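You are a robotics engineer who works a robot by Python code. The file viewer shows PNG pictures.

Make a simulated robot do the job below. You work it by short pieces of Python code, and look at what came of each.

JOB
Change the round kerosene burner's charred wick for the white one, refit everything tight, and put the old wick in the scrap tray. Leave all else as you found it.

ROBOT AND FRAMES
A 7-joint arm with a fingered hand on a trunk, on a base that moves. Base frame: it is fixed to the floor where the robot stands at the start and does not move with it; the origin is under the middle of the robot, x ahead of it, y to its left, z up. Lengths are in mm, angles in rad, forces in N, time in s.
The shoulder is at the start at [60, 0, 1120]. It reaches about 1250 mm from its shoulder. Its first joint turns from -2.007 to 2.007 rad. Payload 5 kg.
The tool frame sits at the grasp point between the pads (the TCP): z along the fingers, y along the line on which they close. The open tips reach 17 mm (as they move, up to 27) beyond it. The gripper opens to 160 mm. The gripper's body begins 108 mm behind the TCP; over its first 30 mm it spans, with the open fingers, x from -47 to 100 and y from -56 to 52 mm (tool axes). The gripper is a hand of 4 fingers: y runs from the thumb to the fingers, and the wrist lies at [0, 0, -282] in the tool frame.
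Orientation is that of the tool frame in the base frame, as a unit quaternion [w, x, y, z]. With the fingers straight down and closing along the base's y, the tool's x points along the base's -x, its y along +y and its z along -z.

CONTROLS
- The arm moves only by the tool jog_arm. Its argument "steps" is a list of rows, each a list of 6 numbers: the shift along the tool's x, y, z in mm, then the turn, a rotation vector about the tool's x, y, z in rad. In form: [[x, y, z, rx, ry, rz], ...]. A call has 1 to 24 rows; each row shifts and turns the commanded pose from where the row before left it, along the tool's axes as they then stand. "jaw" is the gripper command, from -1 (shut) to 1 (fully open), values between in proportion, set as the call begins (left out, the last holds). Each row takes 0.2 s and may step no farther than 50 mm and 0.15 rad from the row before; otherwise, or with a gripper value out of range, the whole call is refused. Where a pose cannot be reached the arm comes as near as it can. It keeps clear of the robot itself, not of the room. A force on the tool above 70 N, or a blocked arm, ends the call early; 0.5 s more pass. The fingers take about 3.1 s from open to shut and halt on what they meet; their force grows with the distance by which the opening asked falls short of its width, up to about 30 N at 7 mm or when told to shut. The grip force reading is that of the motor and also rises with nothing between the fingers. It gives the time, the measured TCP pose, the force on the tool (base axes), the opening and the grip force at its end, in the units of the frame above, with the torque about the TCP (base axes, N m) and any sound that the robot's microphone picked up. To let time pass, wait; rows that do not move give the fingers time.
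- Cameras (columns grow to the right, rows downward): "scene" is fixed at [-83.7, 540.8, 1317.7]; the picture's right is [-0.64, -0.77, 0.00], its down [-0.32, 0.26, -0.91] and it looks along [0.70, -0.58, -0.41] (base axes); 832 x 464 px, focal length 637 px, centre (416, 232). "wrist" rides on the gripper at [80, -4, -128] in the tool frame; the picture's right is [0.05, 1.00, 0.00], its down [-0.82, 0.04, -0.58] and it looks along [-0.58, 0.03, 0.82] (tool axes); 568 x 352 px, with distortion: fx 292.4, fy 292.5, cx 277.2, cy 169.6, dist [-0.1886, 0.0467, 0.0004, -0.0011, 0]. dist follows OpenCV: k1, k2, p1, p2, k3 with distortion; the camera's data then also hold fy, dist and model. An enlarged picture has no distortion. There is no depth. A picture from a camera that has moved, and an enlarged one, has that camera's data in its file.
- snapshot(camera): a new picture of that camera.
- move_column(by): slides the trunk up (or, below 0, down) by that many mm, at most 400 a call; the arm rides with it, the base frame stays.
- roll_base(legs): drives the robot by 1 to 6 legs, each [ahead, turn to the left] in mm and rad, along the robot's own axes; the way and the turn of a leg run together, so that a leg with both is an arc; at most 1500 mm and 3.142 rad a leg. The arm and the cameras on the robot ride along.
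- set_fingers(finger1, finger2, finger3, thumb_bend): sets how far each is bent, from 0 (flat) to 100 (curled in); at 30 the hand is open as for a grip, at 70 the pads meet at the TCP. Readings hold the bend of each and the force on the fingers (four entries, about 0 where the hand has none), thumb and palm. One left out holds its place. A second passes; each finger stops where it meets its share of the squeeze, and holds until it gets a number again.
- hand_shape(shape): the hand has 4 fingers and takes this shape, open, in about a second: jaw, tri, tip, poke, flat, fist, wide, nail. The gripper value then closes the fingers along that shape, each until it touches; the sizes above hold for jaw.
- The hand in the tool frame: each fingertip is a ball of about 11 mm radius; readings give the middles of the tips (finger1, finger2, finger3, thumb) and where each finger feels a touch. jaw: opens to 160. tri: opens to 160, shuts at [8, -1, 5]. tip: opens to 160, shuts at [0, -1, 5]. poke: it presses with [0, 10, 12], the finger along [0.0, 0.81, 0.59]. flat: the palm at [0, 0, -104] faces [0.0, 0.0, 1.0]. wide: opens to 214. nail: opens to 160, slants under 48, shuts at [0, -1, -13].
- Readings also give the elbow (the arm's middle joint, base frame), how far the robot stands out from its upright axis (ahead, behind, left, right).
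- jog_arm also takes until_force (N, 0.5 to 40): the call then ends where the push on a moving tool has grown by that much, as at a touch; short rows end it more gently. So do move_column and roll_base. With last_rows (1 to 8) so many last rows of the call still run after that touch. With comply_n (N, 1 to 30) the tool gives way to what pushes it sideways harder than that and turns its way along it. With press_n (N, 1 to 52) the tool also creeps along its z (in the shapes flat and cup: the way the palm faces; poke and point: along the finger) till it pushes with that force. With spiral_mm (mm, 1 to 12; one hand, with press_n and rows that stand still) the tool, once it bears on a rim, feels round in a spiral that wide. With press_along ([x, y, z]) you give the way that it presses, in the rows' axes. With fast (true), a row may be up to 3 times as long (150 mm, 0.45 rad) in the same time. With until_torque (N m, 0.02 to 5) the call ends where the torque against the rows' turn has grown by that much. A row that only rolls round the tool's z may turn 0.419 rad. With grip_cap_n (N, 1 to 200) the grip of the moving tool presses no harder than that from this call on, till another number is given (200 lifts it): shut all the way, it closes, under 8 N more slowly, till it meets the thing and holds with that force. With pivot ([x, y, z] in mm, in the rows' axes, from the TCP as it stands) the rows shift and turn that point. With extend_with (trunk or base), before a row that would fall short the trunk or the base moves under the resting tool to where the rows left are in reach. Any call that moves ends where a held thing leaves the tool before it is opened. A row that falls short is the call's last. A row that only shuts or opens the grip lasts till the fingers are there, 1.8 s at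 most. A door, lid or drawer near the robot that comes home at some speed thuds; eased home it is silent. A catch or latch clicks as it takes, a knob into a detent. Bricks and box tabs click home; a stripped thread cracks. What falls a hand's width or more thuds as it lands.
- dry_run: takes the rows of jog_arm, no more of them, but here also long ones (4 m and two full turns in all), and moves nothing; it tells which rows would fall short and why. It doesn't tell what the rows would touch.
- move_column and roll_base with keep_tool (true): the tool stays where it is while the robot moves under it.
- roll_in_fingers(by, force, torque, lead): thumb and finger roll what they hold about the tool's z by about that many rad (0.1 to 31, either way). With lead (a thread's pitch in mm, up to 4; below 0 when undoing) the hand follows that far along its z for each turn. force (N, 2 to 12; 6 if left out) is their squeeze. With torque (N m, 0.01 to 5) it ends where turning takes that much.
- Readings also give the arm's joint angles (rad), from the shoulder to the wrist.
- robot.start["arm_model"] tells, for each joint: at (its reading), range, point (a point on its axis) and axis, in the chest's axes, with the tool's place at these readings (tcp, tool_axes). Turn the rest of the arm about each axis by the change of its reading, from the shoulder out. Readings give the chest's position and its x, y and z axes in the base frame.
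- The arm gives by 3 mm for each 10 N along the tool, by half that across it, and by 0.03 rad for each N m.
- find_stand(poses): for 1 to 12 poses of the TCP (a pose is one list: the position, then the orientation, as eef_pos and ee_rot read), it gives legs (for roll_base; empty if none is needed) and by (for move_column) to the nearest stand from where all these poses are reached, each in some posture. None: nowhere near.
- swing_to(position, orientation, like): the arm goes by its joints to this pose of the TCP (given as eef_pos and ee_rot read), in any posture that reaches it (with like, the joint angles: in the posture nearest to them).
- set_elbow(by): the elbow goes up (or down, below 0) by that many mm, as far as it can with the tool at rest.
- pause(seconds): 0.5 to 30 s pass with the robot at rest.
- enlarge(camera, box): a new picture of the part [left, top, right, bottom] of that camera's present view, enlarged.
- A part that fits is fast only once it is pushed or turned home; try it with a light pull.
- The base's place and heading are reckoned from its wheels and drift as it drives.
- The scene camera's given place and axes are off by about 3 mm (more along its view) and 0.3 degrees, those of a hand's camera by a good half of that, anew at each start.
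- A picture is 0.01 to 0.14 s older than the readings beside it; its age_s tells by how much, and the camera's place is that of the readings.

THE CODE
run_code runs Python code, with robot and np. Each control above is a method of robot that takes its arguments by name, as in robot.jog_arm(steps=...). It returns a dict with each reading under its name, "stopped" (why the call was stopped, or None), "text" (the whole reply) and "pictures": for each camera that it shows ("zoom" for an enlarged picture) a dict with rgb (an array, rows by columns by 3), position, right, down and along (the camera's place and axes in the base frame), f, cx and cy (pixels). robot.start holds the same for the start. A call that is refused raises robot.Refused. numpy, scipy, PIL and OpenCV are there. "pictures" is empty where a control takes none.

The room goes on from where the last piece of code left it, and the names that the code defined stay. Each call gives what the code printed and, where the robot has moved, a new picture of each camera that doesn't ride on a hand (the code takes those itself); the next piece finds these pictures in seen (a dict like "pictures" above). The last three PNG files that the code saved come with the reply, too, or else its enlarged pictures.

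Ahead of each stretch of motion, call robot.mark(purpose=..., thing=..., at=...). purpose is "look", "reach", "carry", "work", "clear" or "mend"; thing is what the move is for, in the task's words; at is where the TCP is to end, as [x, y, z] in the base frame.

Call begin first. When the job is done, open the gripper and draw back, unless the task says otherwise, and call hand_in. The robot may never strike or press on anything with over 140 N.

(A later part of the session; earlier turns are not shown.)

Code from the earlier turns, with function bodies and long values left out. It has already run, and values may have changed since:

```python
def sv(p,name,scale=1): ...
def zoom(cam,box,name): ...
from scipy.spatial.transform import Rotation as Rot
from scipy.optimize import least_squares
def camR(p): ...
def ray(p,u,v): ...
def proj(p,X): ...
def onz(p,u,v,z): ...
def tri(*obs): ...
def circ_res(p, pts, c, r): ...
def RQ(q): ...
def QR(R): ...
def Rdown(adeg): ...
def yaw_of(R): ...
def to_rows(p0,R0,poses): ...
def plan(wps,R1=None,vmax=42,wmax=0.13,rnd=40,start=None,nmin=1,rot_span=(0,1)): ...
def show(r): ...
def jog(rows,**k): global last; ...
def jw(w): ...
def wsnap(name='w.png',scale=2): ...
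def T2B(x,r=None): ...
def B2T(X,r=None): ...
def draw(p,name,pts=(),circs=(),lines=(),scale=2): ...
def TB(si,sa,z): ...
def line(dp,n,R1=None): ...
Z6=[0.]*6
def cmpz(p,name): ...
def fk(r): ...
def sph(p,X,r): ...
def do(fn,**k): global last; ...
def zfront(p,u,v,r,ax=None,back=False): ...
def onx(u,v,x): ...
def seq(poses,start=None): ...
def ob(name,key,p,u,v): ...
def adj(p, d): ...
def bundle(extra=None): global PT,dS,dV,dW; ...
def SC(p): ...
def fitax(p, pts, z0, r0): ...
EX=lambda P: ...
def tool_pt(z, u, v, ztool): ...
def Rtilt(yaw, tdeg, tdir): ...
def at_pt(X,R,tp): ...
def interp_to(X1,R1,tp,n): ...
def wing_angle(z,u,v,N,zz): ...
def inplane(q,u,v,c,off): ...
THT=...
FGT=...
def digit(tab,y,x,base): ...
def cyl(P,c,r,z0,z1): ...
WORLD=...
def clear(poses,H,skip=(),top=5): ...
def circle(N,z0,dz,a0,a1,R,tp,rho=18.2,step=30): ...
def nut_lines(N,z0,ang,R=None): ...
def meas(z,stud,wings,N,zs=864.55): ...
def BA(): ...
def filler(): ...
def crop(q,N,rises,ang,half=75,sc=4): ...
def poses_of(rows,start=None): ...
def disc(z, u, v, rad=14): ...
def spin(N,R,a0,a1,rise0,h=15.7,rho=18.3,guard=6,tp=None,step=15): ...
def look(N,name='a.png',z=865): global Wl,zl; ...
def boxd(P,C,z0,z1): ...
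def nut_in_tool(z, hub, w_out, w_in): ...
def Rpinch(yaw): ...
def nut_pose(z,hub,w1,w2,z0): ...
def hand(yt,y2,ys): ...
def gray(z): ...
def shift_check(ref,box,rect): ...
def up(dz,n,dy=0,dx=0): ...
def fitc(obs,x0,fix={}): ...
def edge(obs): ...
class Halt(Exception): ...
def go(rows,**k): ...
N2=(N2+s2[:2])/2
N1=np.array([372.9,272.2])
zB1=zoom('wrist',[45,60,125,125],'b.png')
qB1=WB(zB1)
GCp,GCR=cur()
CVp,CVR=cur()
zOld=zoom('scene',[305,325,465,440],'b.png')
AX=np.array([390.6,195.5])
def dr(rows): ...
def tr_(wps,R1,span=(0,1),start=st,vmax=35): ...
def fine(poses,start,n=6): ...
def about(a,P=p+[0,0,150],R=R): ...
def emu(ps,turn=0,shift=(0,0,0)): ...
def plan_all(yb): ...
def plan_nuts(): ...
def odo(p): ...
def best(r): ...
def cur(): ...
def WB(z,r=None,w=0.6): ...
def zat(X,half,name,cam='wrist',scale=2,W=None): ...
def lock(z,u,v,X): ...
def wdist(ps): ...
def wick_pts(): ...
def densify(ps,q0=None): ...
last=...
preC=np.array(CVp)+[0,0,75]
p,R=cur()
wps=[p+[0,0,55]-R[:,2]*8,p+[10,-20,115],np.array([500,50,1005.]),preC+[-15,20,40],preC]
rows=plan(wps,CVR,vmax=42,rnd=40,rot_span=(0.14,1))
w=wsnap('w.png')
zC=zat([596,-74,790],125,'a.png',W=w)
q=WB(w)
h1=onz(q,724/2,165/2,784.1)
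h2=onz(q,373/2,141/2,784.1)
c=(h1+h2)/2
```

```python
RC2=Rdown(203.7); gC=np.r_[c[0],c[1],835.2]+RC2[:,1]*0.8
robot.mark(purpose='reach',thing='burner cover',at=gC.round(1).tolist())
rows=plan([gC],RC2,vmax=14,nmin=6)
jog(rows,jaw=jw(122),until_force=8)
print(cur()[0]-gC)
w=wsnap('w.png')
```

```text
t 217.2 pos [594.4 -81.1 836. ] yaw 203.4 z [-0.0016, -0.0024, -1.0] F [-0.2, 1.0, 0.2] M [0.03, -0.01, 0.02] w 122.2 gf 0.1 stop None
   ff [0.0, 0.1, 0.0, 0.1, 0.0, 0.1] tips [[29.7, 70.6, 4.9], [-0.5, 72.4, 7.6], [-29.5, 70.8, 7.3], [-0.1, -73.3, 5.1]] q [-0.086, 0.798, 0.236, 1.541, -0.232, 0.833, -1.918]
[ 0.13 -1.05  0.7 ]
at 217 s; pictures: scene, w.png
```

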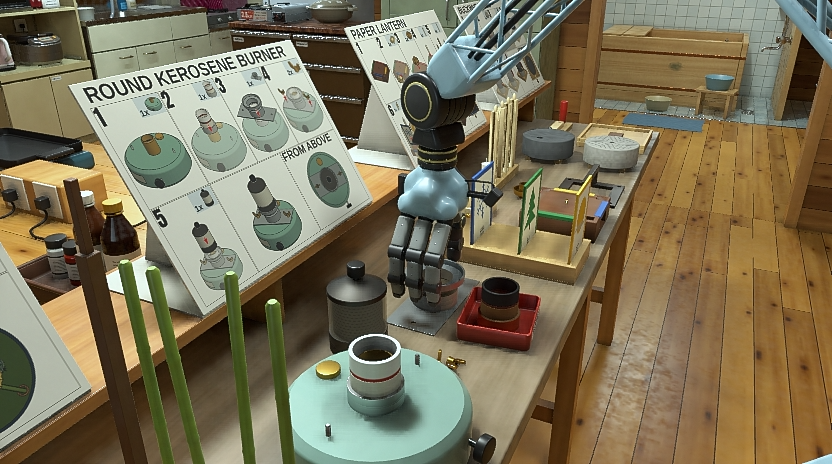

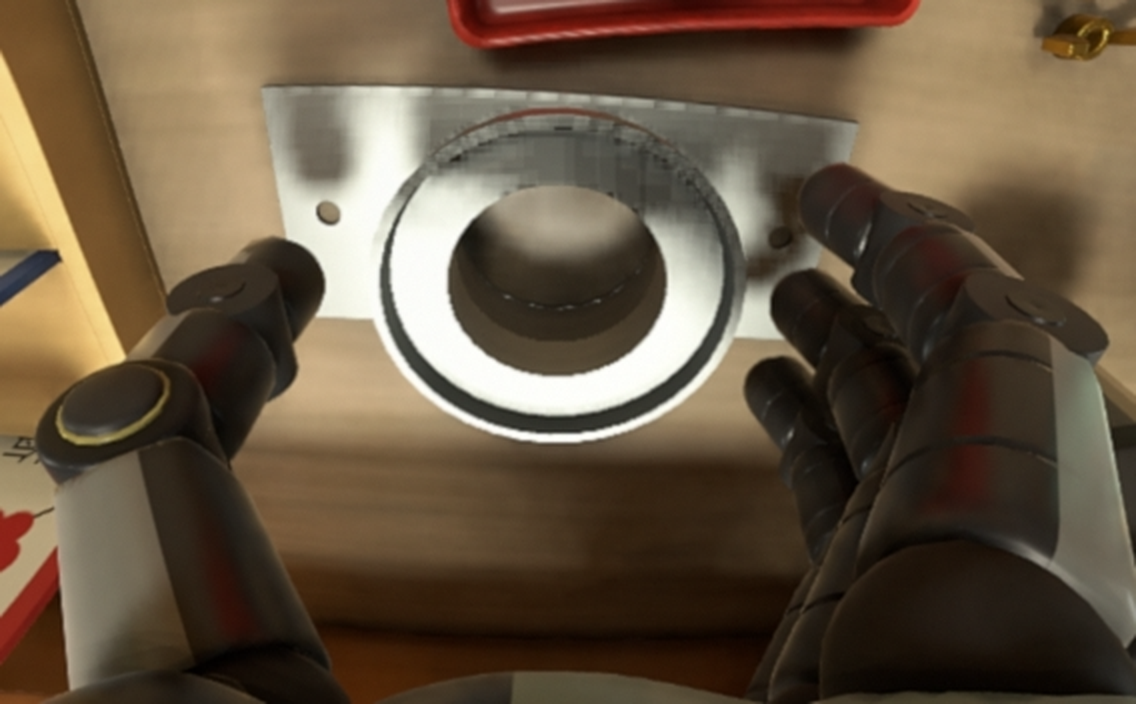

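```python
jog([[0,1.6,0.6,0,0,0]]+[Z6]*4,jaw=-1,grip_cap_n=18)
for i in range(3):
    if last['finger forces'][4]>15.5: break
    jog([Z6]*3)
w=wsnap('w.png')
```

```text
t 218.7 pos [594.4 -79.8 835.5] yaw 203.4 z [-0.0016, -0.0024, -1.0] F [0.1, 0.8, -0.4] M [0.0, 0.0, 0.01] w 96.2 gf 0.0 stop None
   ff [0.0, 0.4, 0.1, 0.0, 0.0, 0.0] tips [[30.2, 54.0, 5.6], [-0.4, 58.2, 6.3], [-29.6, 55.9, 5.3], [0.3, -63.0, 4.5]] q [-0.087, 0.798, 0.236, 1.543, -0.232, 0.829, -1.916]
   >> ['mean force: [-0.19, 0.05, -0.03]']
t 219.9 pos [594.4 -80.1 835.5] yaw 203.4 z [-0.002, -0.0004, -1.0] F [0.9, 0.5, -0.1] M [0.12, -0.03, 0.0] w 85.8 gf 18.4 stop None
   ff [5.7, 5.3, 5.4, 0.0, 16.6, 0.0] tips [[29.9, 47.6, 5.9], [-0.4, 58.2, 6.3], [-30.5, 48.1, 5.7], [-0.4, -58.0, 3.8]] q [-0.086, 0.799, 0.237, 1.541, -0.232, 0.831, -1.918]
   >> ['mean force: [0.18, 0.23, 0.04]', 'touch: [[24.9, 41.8, 7.0], [0.2, 49.3, 6.3], [-25.2, 42.4, 6.7], [-0.5, -47.3, 4.1]]']
at 220 s; pictures: scene, w.png
```

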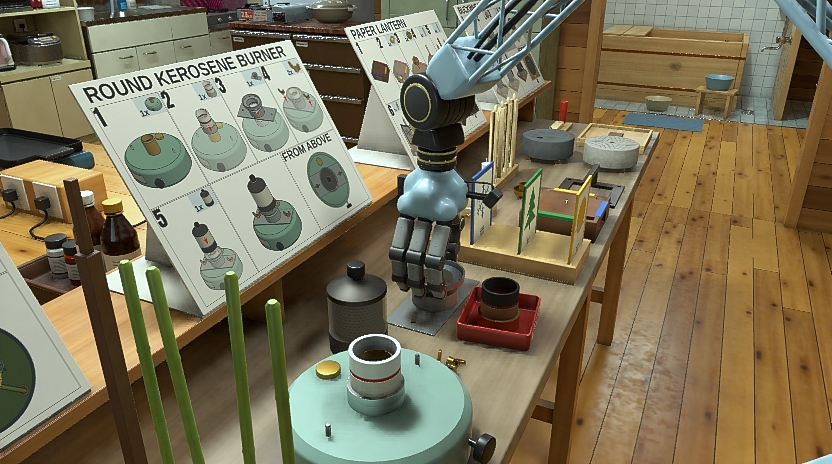

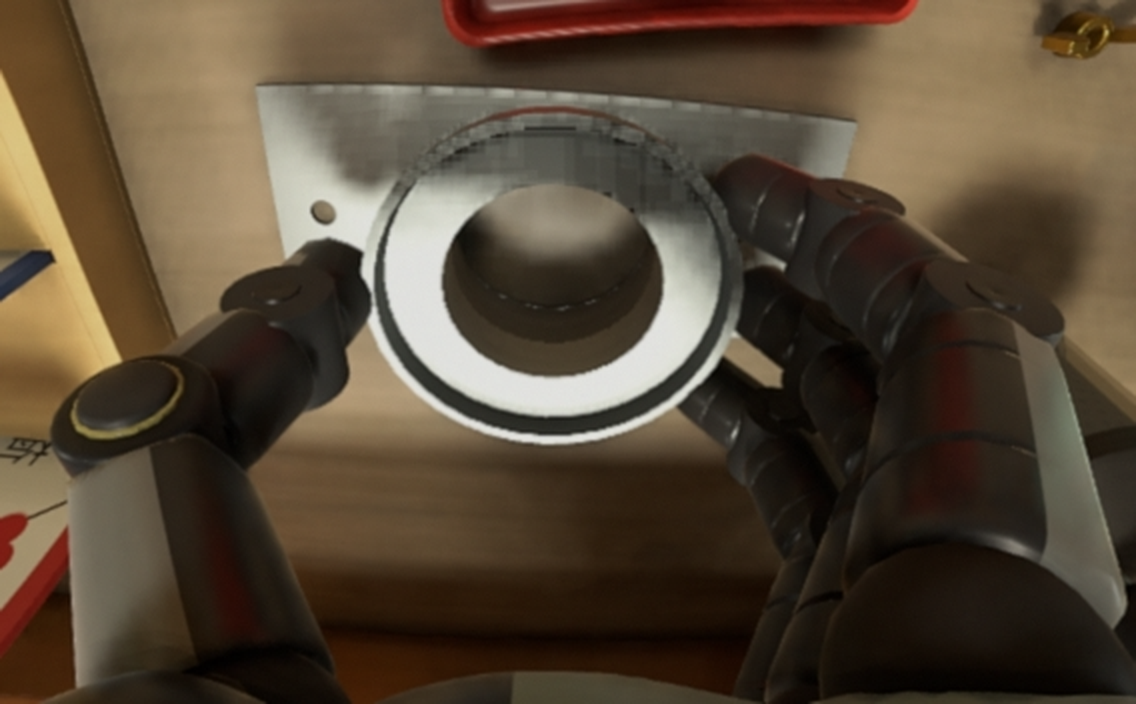

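```python
zC1=zoom('wrist',[110,20,440,225],'a.png'); sv(zC1,'a.png',2)
p,R=cur(); pC0=p.copy()
hC2=tool_pt(w,323/2,212/2,51.3); cA=tool_pt(w,257/2,85/2,51.3); cB=tool_pt(w,857/2,121/2,51.3); print(hC2,cA,cB,(cA+cB)/2,np.linalg.norm(cA-cB))
RCf=Rdown(193.3)
preCf=np.r_[AX,985.]-RCf[:,1]*0.7
rows=plan([p+[0,0,165],preCf+[10,-14,16],preCf],RCf,vmax=36,rnd=35,rot_span=(0.3,1))
print(np.array([q[0] for q in poses_of(rows)]).round(0)); print(dr(rows[:24]))
```

```text
[  1.22 -77.99  51.3 ] [ 43.73 -93.89  51.3 ] [43.27 93.95 51.3 ] [43.5   0.03 51.3 ] 187.84105318625186
[[ 595.  -76.  849.]
 [ 595.  -76.  875.]
 [ 595.  -76.  910.]
 [ 595.  -76.  944.]
 [ 594.  -74.  979.]
 [ 579.  -55. 1000.]
 [ 558.  -27. 1000.]
 [ 537.    1. 1001.]
 [ 516.   28. 1001.]
 [ 495.   56. 1001.]
 [ 474.   83. 1001.]
 [ 453.  111. 1001.]
 [ 433.  139. 1001.]
 [ 412.  166. 1000.]
 [ 396.  187.  994.]
 [ 391.  195.  985.]]
every row is in reach
at 220 s; pictures: scene, a.png
```

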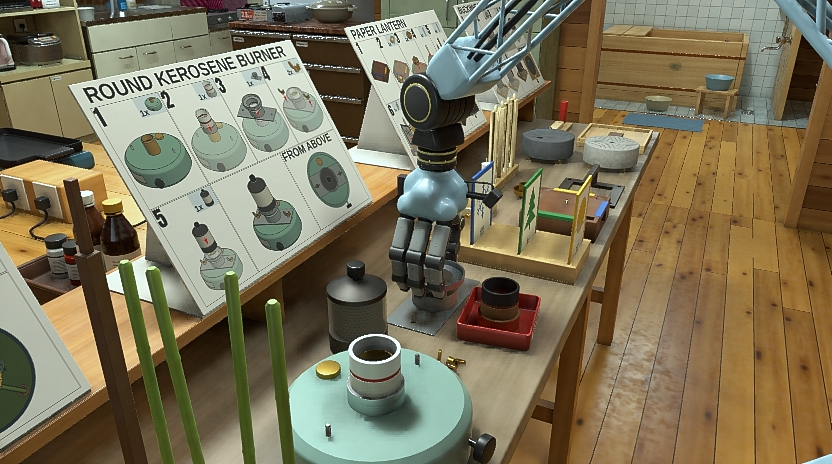

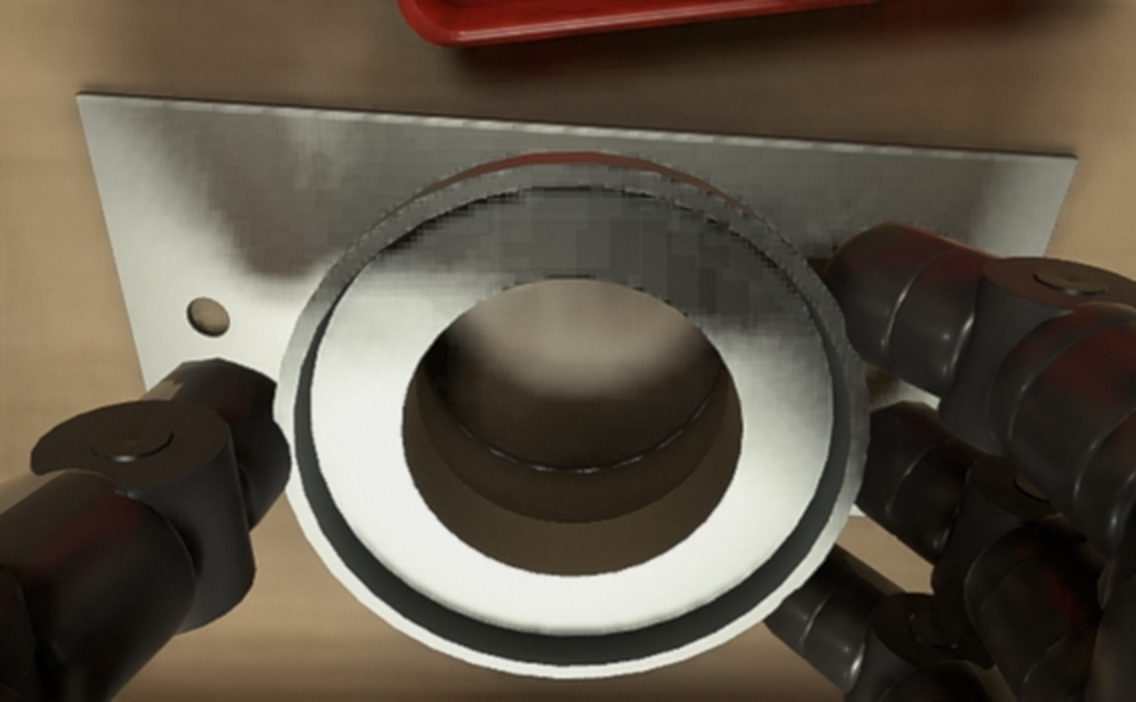

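```python
cc_t=np.array([1.0,0,51.3])
preCf=np.r_[390.7,196.0,982.]-RCf@np.array([1.0,0,0])
p,R=cur()
rows=plan([p+[0,0,165],preCf+[10,-14,18],preCf],RCf,vmax=36,rnd=35,rot_span=(0.3,1))
robot.mark(purpose='carry',thing='burner cover',at=[round(preCf[0],1),round(preCf[1],1),904.5])
go(rows+[Z6])
w=wsnap('w.png'); print(cur()[0]-preCf)
zC2=zoom('wrist',[110,20,440,225],'a.png'); sv(zC2,'a.png',2)
zC2s=zoom('scene',[290,290,500,440],'b.png')
```

```text
t 223.5 pos [393.1 195.  981.5] yaw 193.1 z [0.0002, -0.002, -1.0] F [0.2, -0.2, -1.6] M [-0.06, 0.01, -0.03] w 85.7 gf 18.0 stop None
   ff [6.2, 5.6, 5.9, 0.0, 16.9, 0.1] tips [[29.9, 47.6, 5.9], [-0.4, 58.2, 6.3], [-30.5, 48.1, 5.7], [-0.4, -58.0, 3.8]] q [-0.408, 0.349, 0.344, 1.967, -0.155, 0.852, -1.312]
   >> ['touch: [[24.3, 41.0, 7.7], [-0.1, 50.1, 6.0], [-25.7, 42.0, 7.9], [0.3, -47.8, 4.0]]']
[ 0.02  1.73 -1.1 ]
at 224 s; pictures: scene, w.png, a.png, b.png
```

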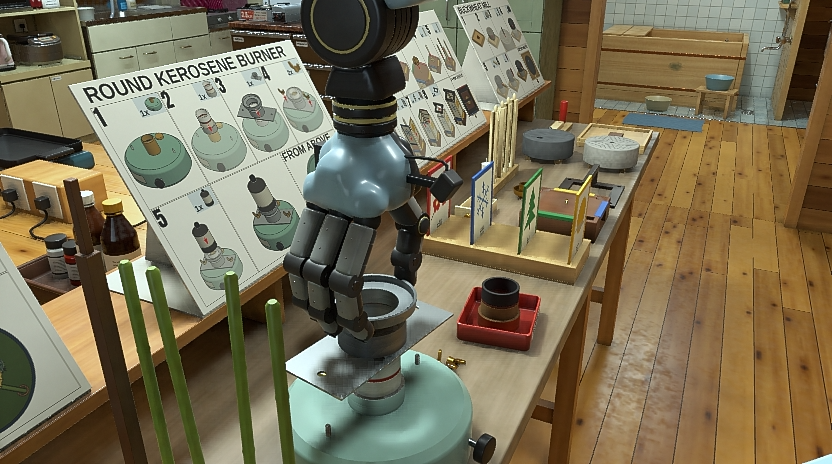

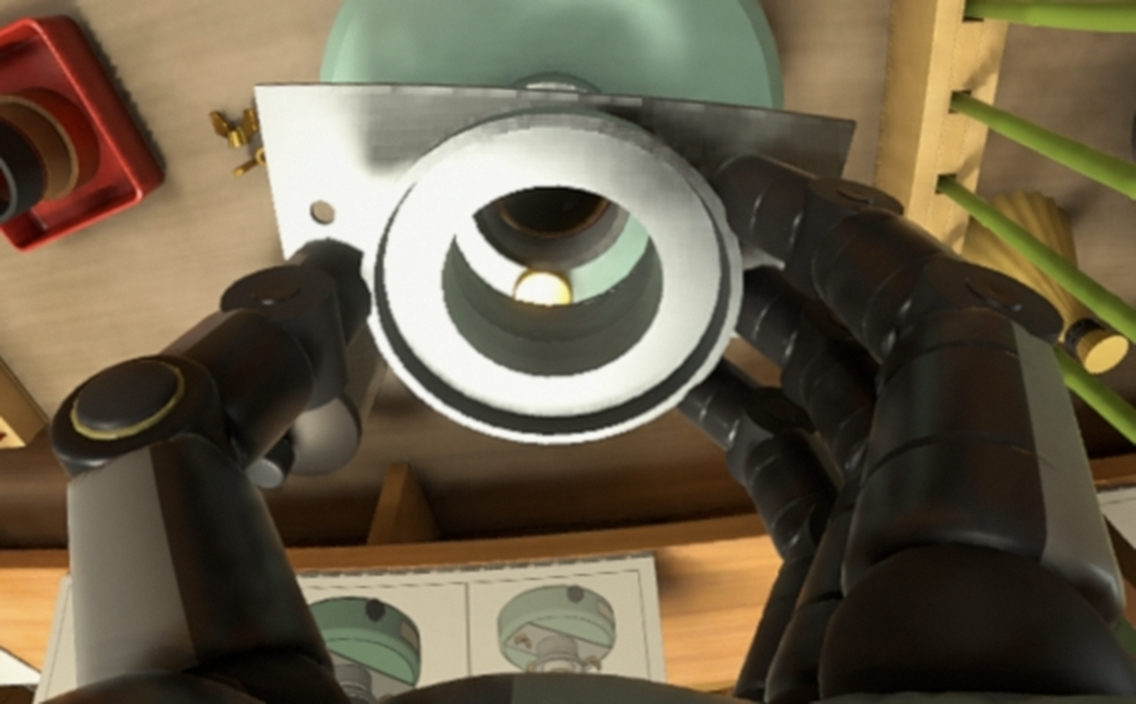

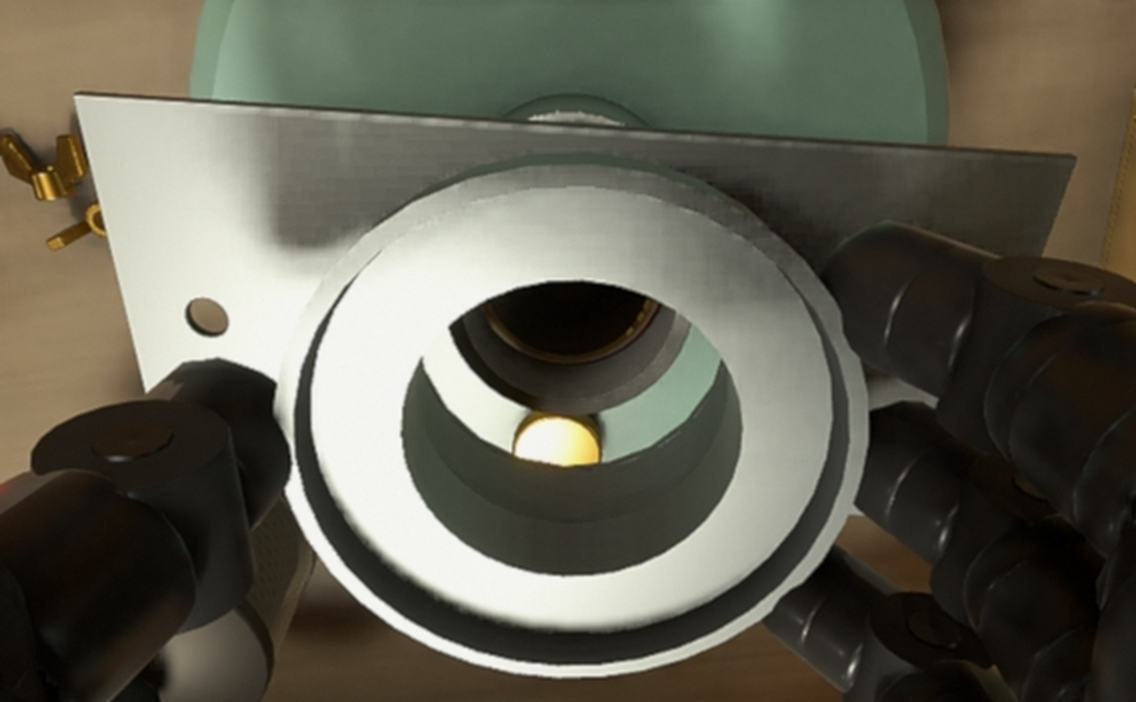

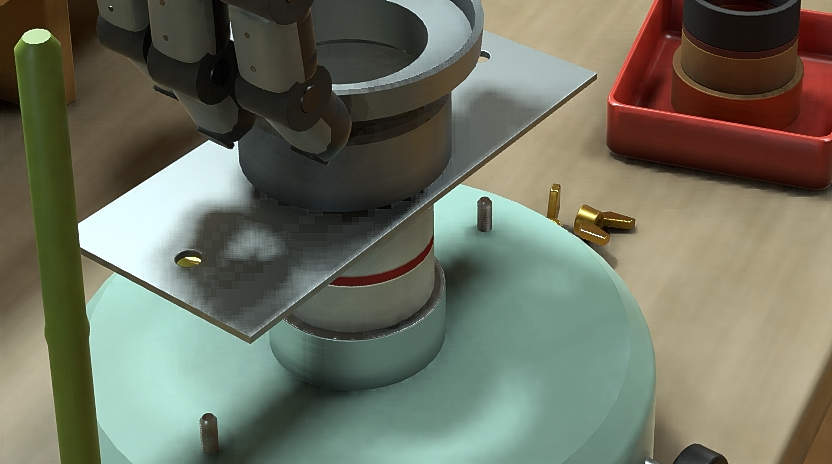

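```python
p,R=cur(); ccw=p+R@cc_t; print('cover centre (kin)',ccw)
S=SC(zC2s)
print('hole1',onz(S,189,258,ccw[2]),'stud1',onz(S,208,416,864.55),'stud2',onz(S,485,199,864.55),'corners',onz(S,251,340,ccw[2]),onz(S,597,73,ccw[2]))
print('kin hole1',p+R@[0.8,78,51.3],'kin corners',p+R@cB,p+R@cA)
q=WB(zC2)
print(fitc([(q,np.array([(483,312),(515,349),(570,363),(622,349),(657,303)])/2)],[*AX,898,21.6],{2:898}))
print(fitc([(q,np.array([(449,333),(478,378),(525,407),(600,413),(655,389),(690,335)])/2)],[*AX,916,24.8],{2:916}))
draw(q,'a.png',circs=[[*AX,916,24.8],[*AX,916,28.3],[*AX,898,21.6],[ccw[0],ccw[1],ccw[2]+43.8,30.3],[ccw[0],ccw[1],ccw[2]+52.5,49],[ccw[0],ccw[1],ccw[2]-3.5,34.5]])
```

```text
cover centre (kin) [390.7  197.64 929.6 ]
hole1 [375.   274.91 929.6 ] stud1 [374.09 272.59 864.55] stud2 [409.48 121.13 864.55] corners [328.35 282.48 929.6 ] [373.25  97.05 929.6 ]
kin hole1 [372.99 273.6  929.48] kin corners [327.99 279.38 929.49] [370.66  96.45 929.78]
(array([390.44, 195.89, 898.  ,  23.  ]), array([-0.1,  0.3, -0.6,  0.4, -0.1]))
(array([389.82, 196.49, 916.  ,  28.85]), array([ 0.3, -0. , -0.6, -0.1,  1. , -0.6]))
at 224 s; pictures: a.png
```

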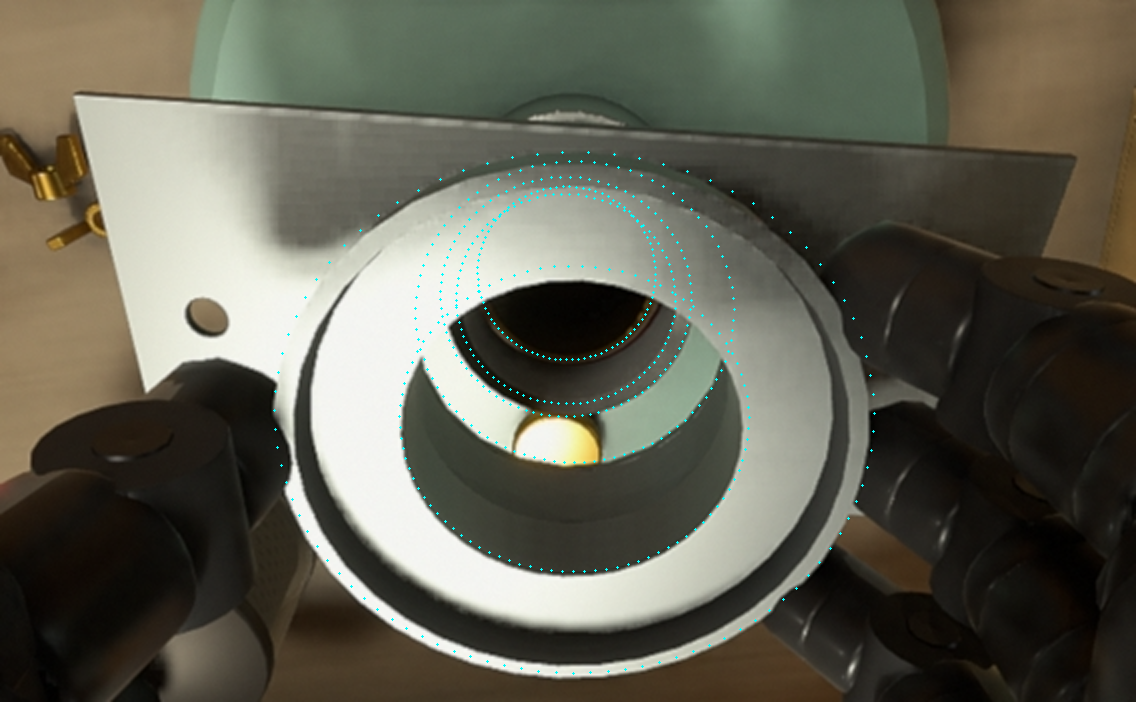

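```python
p,R=cur()
R2=Rdown(193.0); t=p+[-1.3,-1.7,0]
ps=[(t+[0,0,-dz],R2) for dz in (4,9,14,19,24,29,34,39,44,49,54,57,58.5)]
jog(seq(ps),until_force=4)
w=wsnap('w.png'); p,R=cur(); print(p, p+R@[0,0,51.3])
zC3=zoom('wrist',[110,20,440,225],'a.png'); sv(zC3,'a.png',2)
zC3s=zoom('scene',[300,385,440,464],'b.png')
```

```text
t 226.4 pos [390.9 192.1 923.6] yaw 192.6 z [-0.0018, -0.0022, -1.0] F [0.0, -1.0, -1.0] M [-0.01, 0.0, -0.02] w 85.7 gf 18.8 stop None
   ff [6.1, 5.7, 5.9, 0.0, 16.8, 0.1] tips [[29.9, 47.6, 5.9], [-0.4, 58.2, 6.3], [-30.5, 48.1, 5.7], [-0.4, -58.0, 3.8]] q [-0.442, 0.419, 0.302, 2.011, -0.18, 0.738, -1.286]
   >> ['touch: [[24.9, 41.4, 6.7], [0.8, 49.5, 6.4], [-24.9, 42.3, 8.4], [0.1, -48.0, 4.4]]']
[390.26 195.55 923.74] [390.17 195.49 872.44]
at 226 s; pictures: scene, w.png, a.png, b.png
```

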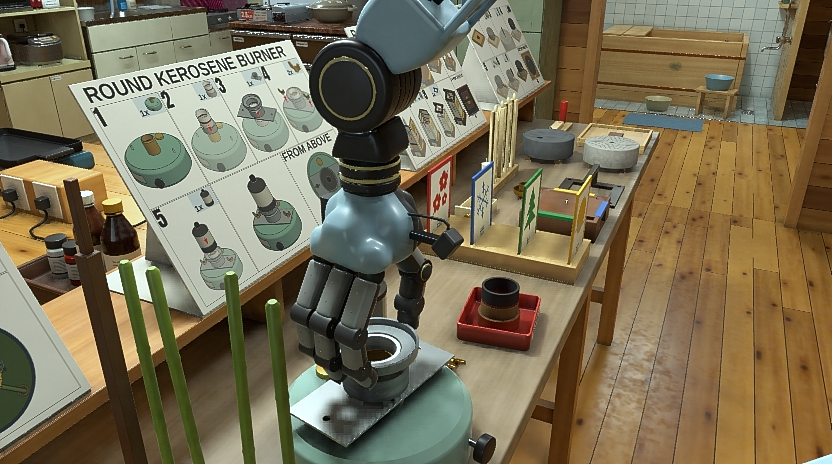

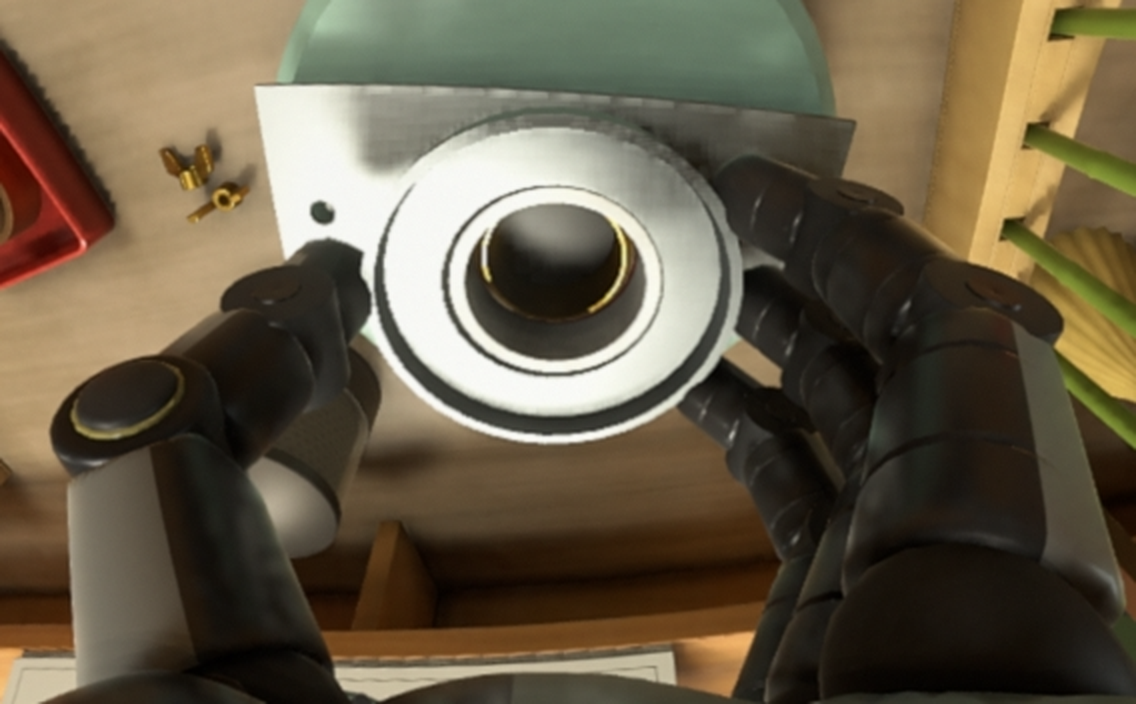

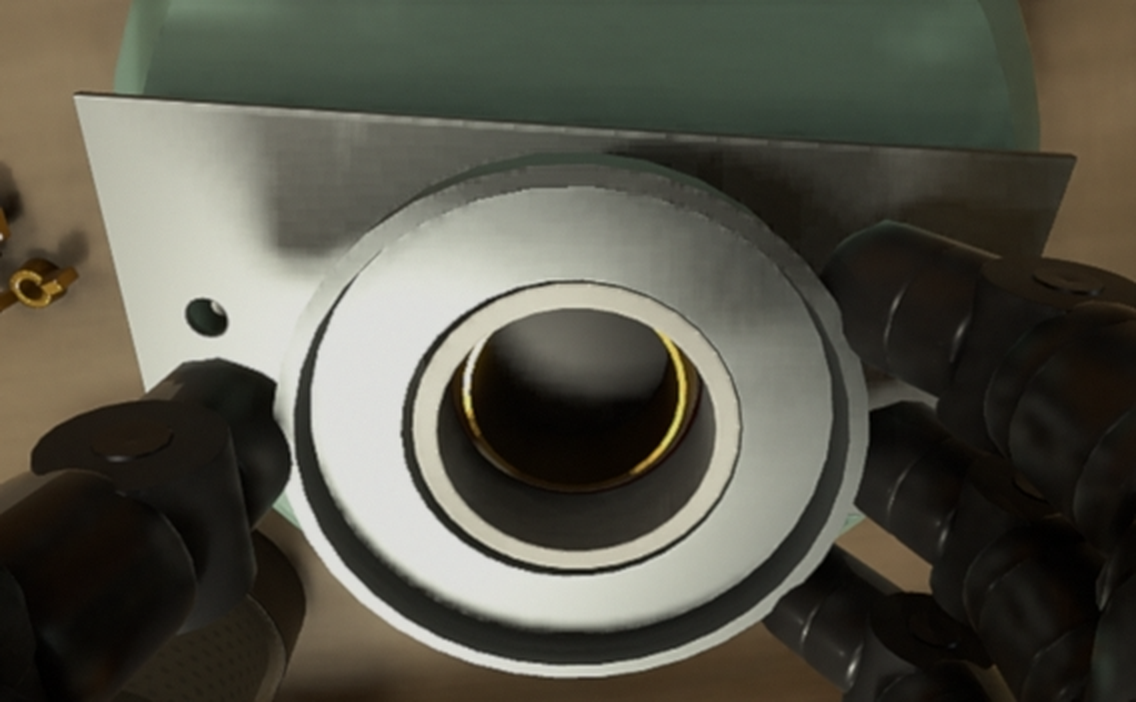

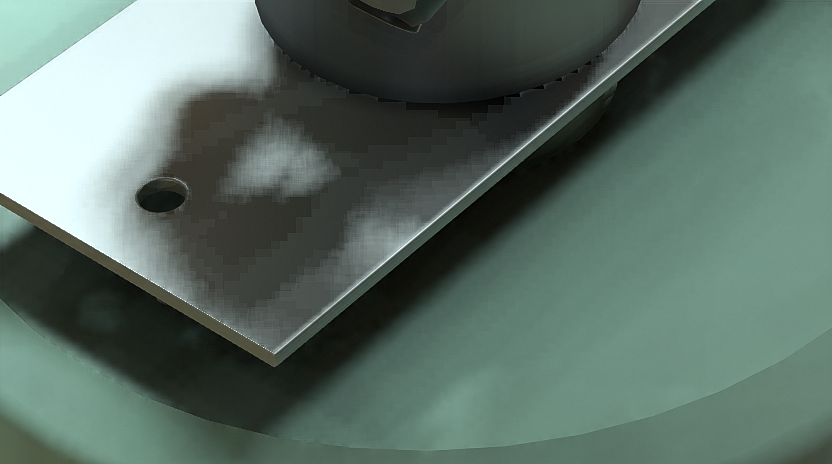

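```python
S=SC(zC3s); zt=(p+R@[0,0,51.3])[2]
print('hole1',onz(S,163,195,zt),'corner',onz(S,275,354,zt))
q=WB(zC3); print('hole2',onz(q,207.5/2,316.5/2,zt))
zh=zoom('wrist',[140,90,190,121],'a.png'); 
draw(WB(zh),'a.png',circs=[[*N2,864.55,2.2],[*onz(q,207.5/2,316.5/2,zt),4.2]]); print(N1,N2)
```

```text
hole1 [374.68 272.69 872.44] corner [329.55 279.82 872.44]
hole2 [407.86 119.21 872.44]
[372.9 272.2] [408.77 119.82]
at 226 s; pictures: a.png
```

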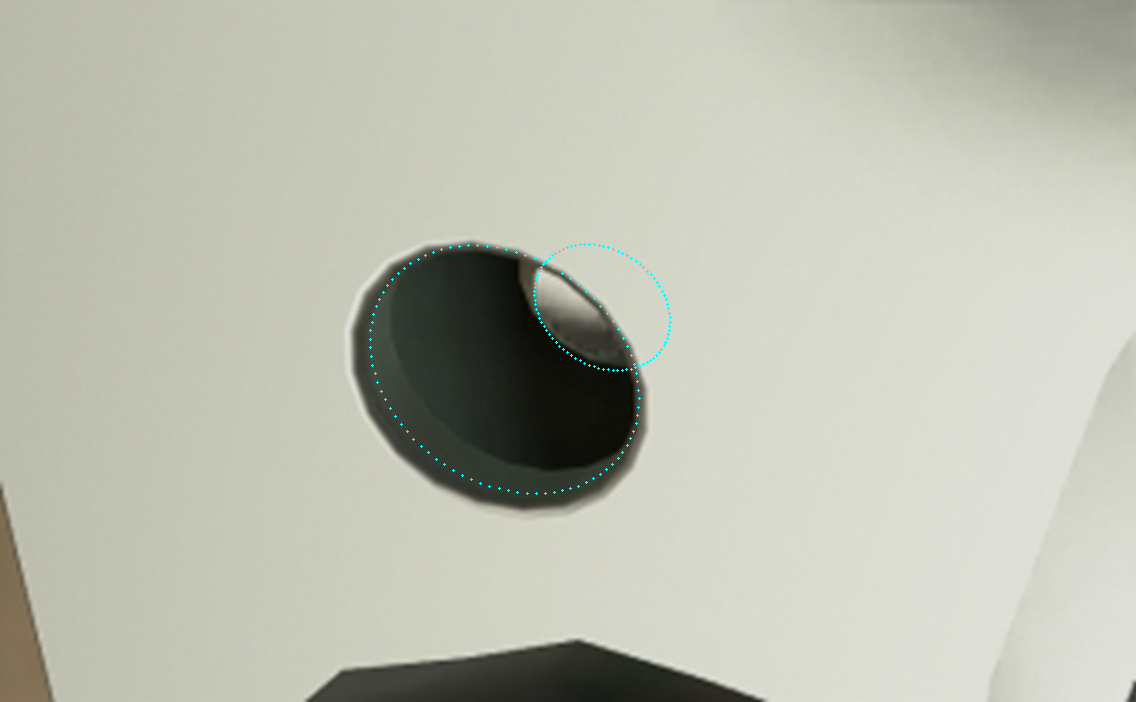

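```python
p,R=cur()
Rn=Rot.from_rotvec([0,0,np.radians(0.4)]).as_matrix()@R
t=p+[0,0.4,0]
ps=[(t+[0,0,-dz],Rn) for dz in (2,4,6,8,11,14,16,18,19.5,21,22.5)]
jog(seq(ps),until_force=7)
w=wsnap('w.png'); p,R=cur(); print(p, p+R@[0,0,51.3])
zC4s=zoom('scene',[300,385,440,464],'b.png')
```

```text
t 229.4 pos [391.4 191.7 905.3] yaw 193.1 z [-0.0042, 0.0015, -1.0] F [-0.7, -0.6, -0.7] M [0.02, 0.0, 0.04] w 85.7 gf 18.0 stop stopped in row 11: the force on the tool changed by as much as was asked; the commanded pose now lies on the row's line, as far along as the tool got
   ff [6.6, 5.9, 6.2, 0.0, 17.6, 0.0] tips [[29.9, 47.6, 5.9], [-0.4, 58.2, 6.3], [-30.5, 48.1, 5.7], [-0.4, -58.0, 3.8]] q [-0.445, 0.447, 0.298, 2.019, -0.195, 0.702, -1.283]
   >> ['touch: [[24.6, 40.9, 7.3], [-0.2, 50.0, 6.1], [-25.1, 42.0, 6.5], [0.1, -47.6, 4.5]]', "stopped in row 11: the force on the tool changed by as much as was asked; the commanded pose now lies on the row's line, as far along as the tool got"]
[391.13 195.47 905.41] [391.01 195.55 854.11]
at 229 s; pictures: scene, w.png, b.png
```

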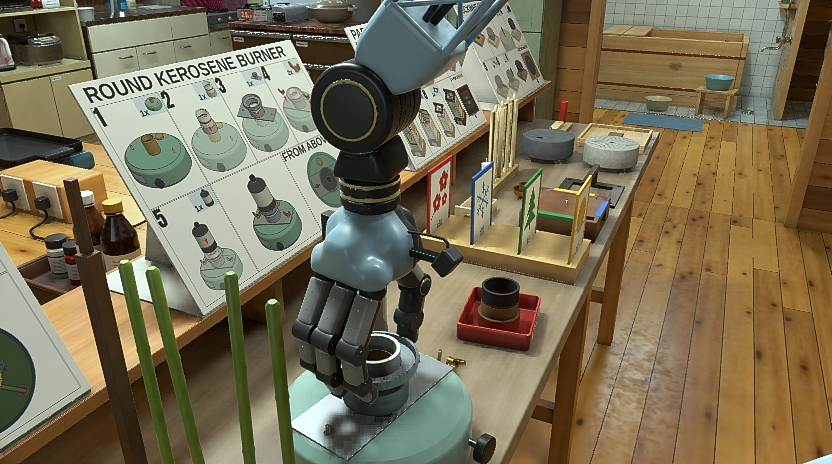

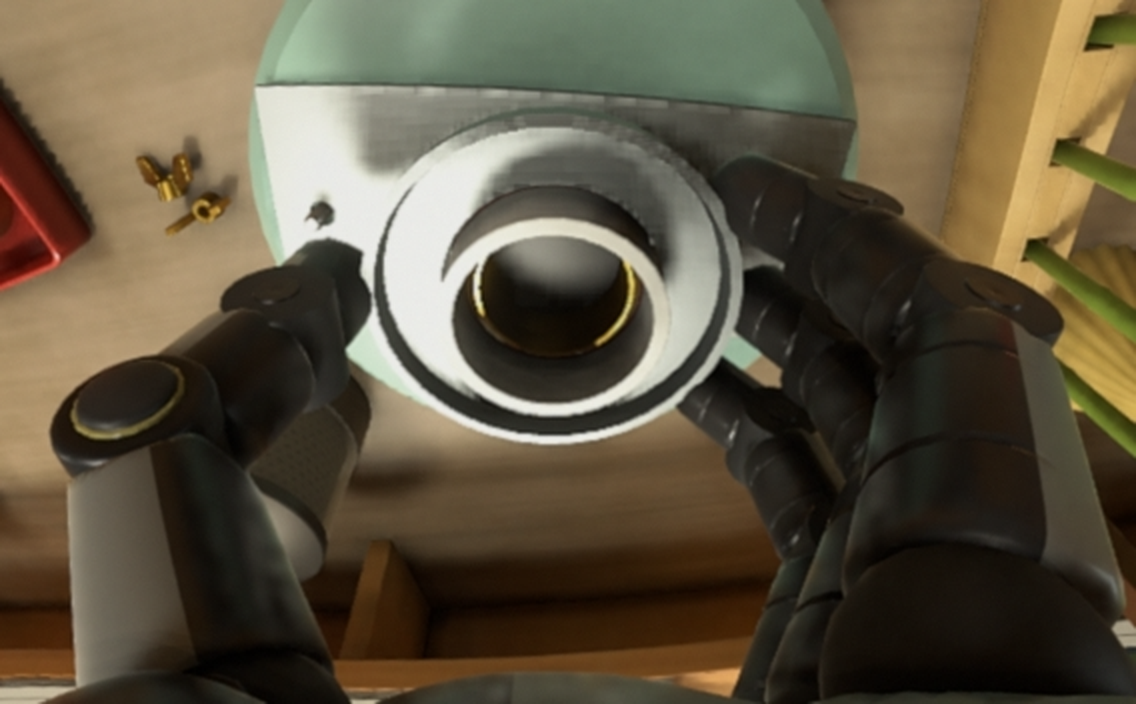

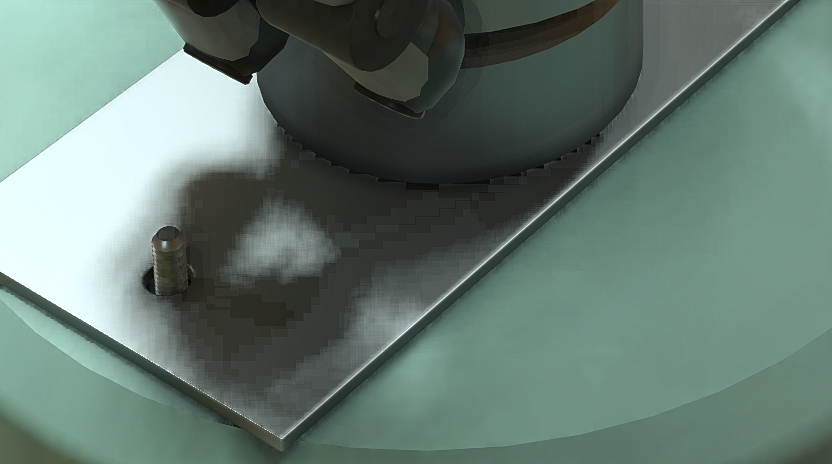

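```python
zN1=zoom('wrist',[55,68,130,114],'a.png'); sv(zN1,'a.png',2); qN1=WB(zN1)
zN1s=zoom('scene',[430,345,474,370],'b.png')
sv(zB1,'c.png',2)
print(THT,FGT)
print(qB1['position'],qN1['position'])
```

```text
[[-91.8   4.3 -92.4 -17.  -73.6 -55. ]
 [-51.6   4.7 -60.7 -16.5 -75.6 -57.5]
 [-38.3   4.4 -50.2 -16.2 -70.3 -54.5]
 [-21.8   3.5 -36.6 -15.3 -62.4 -49.8]
 [-12.    3.  -28.  -16.  -56.5 -48. ]] [[ 11.    4.5  31.  -10.   50.  -49. ]
 [ 19.8   4.9  37.9 -11.   54.  -50.4]
 [ 30.4   6.2  47.2 -12.8  59.2 -52.6]
 [ 36.    6.3  52.7 -12.7  63.7 -53. ]
 [ 50.    6.3  63.8 -15.6  69.2 -55.9]
 [ 90.    6.5  91.  -18.5  72.  -58. ]
 [124.5 -15.  110.3 -30.9  78.6 -64.9]]
[ 314.95  175.04 1032.07] [ 315.17  173.13 1033.77]
at 229 s; pictures: a.png, b.png, c.png
```

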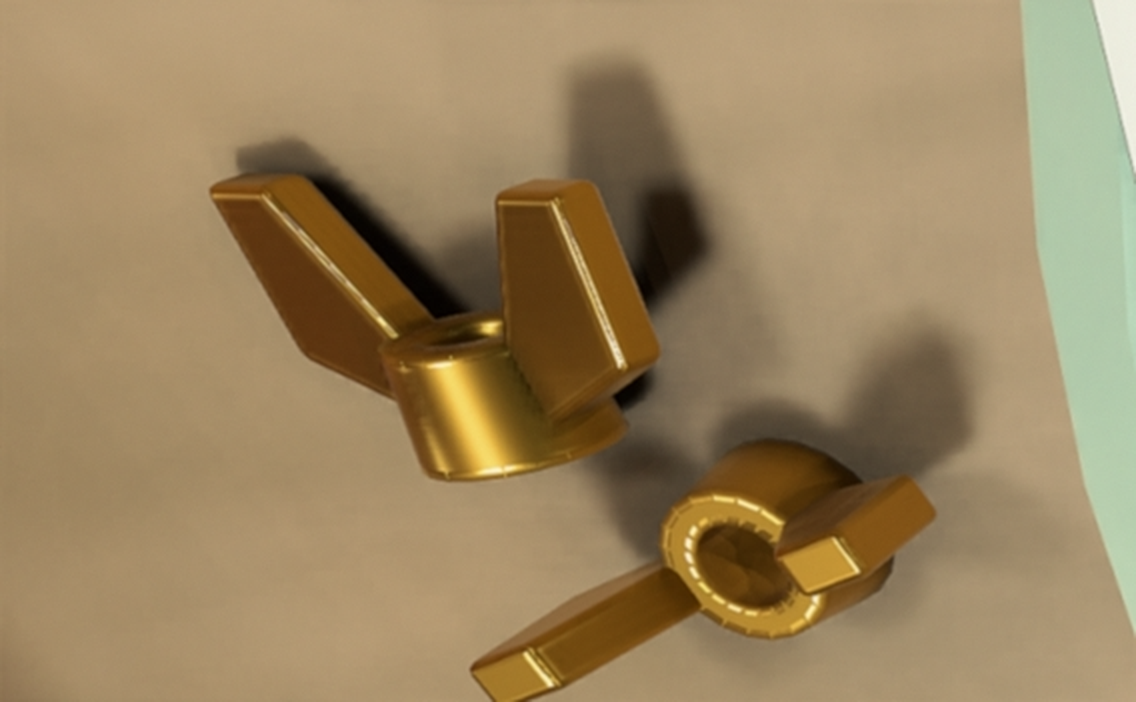

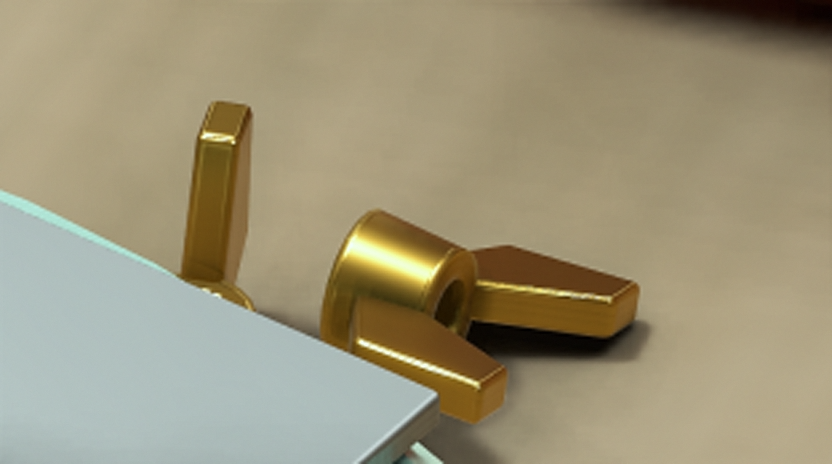

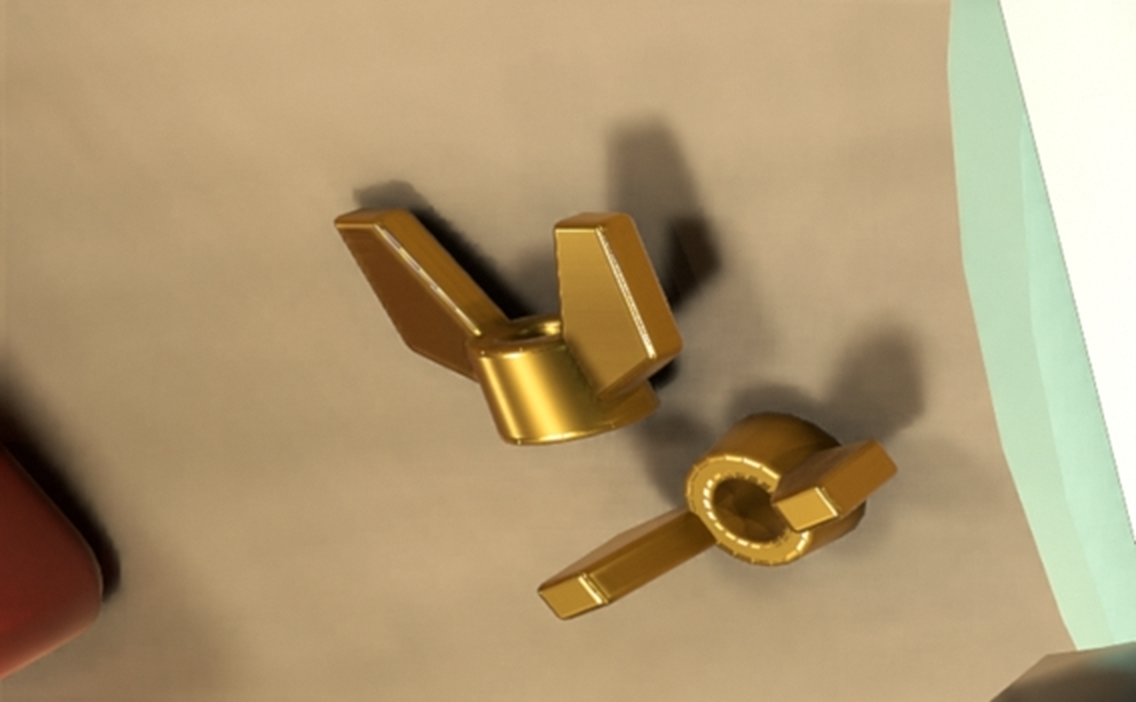

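```python
def nutpt(X,Rn,s,a,h,o): return X+Rn@np.array([s*a,o,h])
obsW=[(1,'it',1,(499,198)),(1,'ot',1,(560,195)),(1,'ob',1,(623,371)),(1,'ot',-1,(596,182)),(1,'ob',-1,(660,358)),(-1,'ot',1,(211,190)),(-1,'it',1,(266,196)),(-1,'ob',1,(305,353)),(-1,'it',-1,(303,176))]
obsS=[(-1,'ot',1,(637,283)),(-1,'it',1,(613,299)),(-1,'ob',1,(512,246)),(-1,'it',-1,(612,336)),(-1,'ot',-1,(636,318)),(1,'it',1,(505,366)),(1,'ot',1,(477,386)),(1,'ob',1,(356,337)),(1,'ot',-1,(474,422)),(1,'it',-1,(504,402))]
SN=SC(zN1s)
def mk(az,roll,el):
    ez=np.array([np.cos(az)*np.cos(el),np.sin(az)*np.cos(el),np.sin(el)]); ex0=np.array([np.sin(az),-np.cos(az),0]); ey0=np.cross(ez,ex0)
    sgn=1 if ey0[2]>0 else -1
    ex=np.cos(roll)*ex0+np.sin(roll)*ey0*sgn; return np.c_[ex,np.cross(ez,ex),ez]
def res(x):
    X=x[:3]; Rn=mk(*x[3:6]); sg=np.sign(Rn[2,1]); pr={'it':(x[6],19.7),'ot':(x[7],19.7),'ob':(x[8],x[9])}; o=[]
    for s,k,f,uv in obsW: o+=list((proj(qN1,nutpt(X,Rn,s,*pr[k],f*sg*x[10]))[0]*2-uv)/14.)
    for s,k,f,uv in obsS: o+=list((proj(SN,nutpt(X+np.r_[x[11:13],0],Rn,s,*pr[k],f*sg*x[10]))[0]-uv)/14.)
    o+=list(x[11:13]*0.3)
    return np.array(o)
s=least_squares(res,[452,24,787,np.radians(205),0.3,0,11.1,16.6,16.2,7.5,1.8,0,0]); x=s.x
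print(x[:3],np.degrees(x[3:6]),x[6:],np.abs(s.fun).max())
XB=x[:3].copy(); RB=mk(*x[3:6]); print(RB)
print('low corner z',[nutpt(XB,RB,-1,a,h,-np.sign(RB[2,1])*x[10])[2] for a,h in ((x[7],19.7),(x[8],x[9]))],'hub low',XB[2]-6.7)
print('nut A',nut_pose(zN1,(743,567),(512,678),(820,563),780.5))
```

```text
[451.96  25.76 788.31] [199.95  16.47  -0.39] [11.19 16.73 15.57  7.4   1.6   1.2   1.62] 0.48612651303326404
[[-0.33 -0.09 -0.94]
 [ 0.9   0.27 -0.34]
 [ 0.28 -0.96 -0.01]]
low corner z [np.float64(781.8999319115754), np.float64(782.3102390992125)] hub low 781.614304298041
nut A (array([456.7,  41.2]), array([456.45,  41.24]), np.float64(305.3560184995266), np.float64(28.014606093474935))
at 229 s; pictures: none, as the robot has not moved
```

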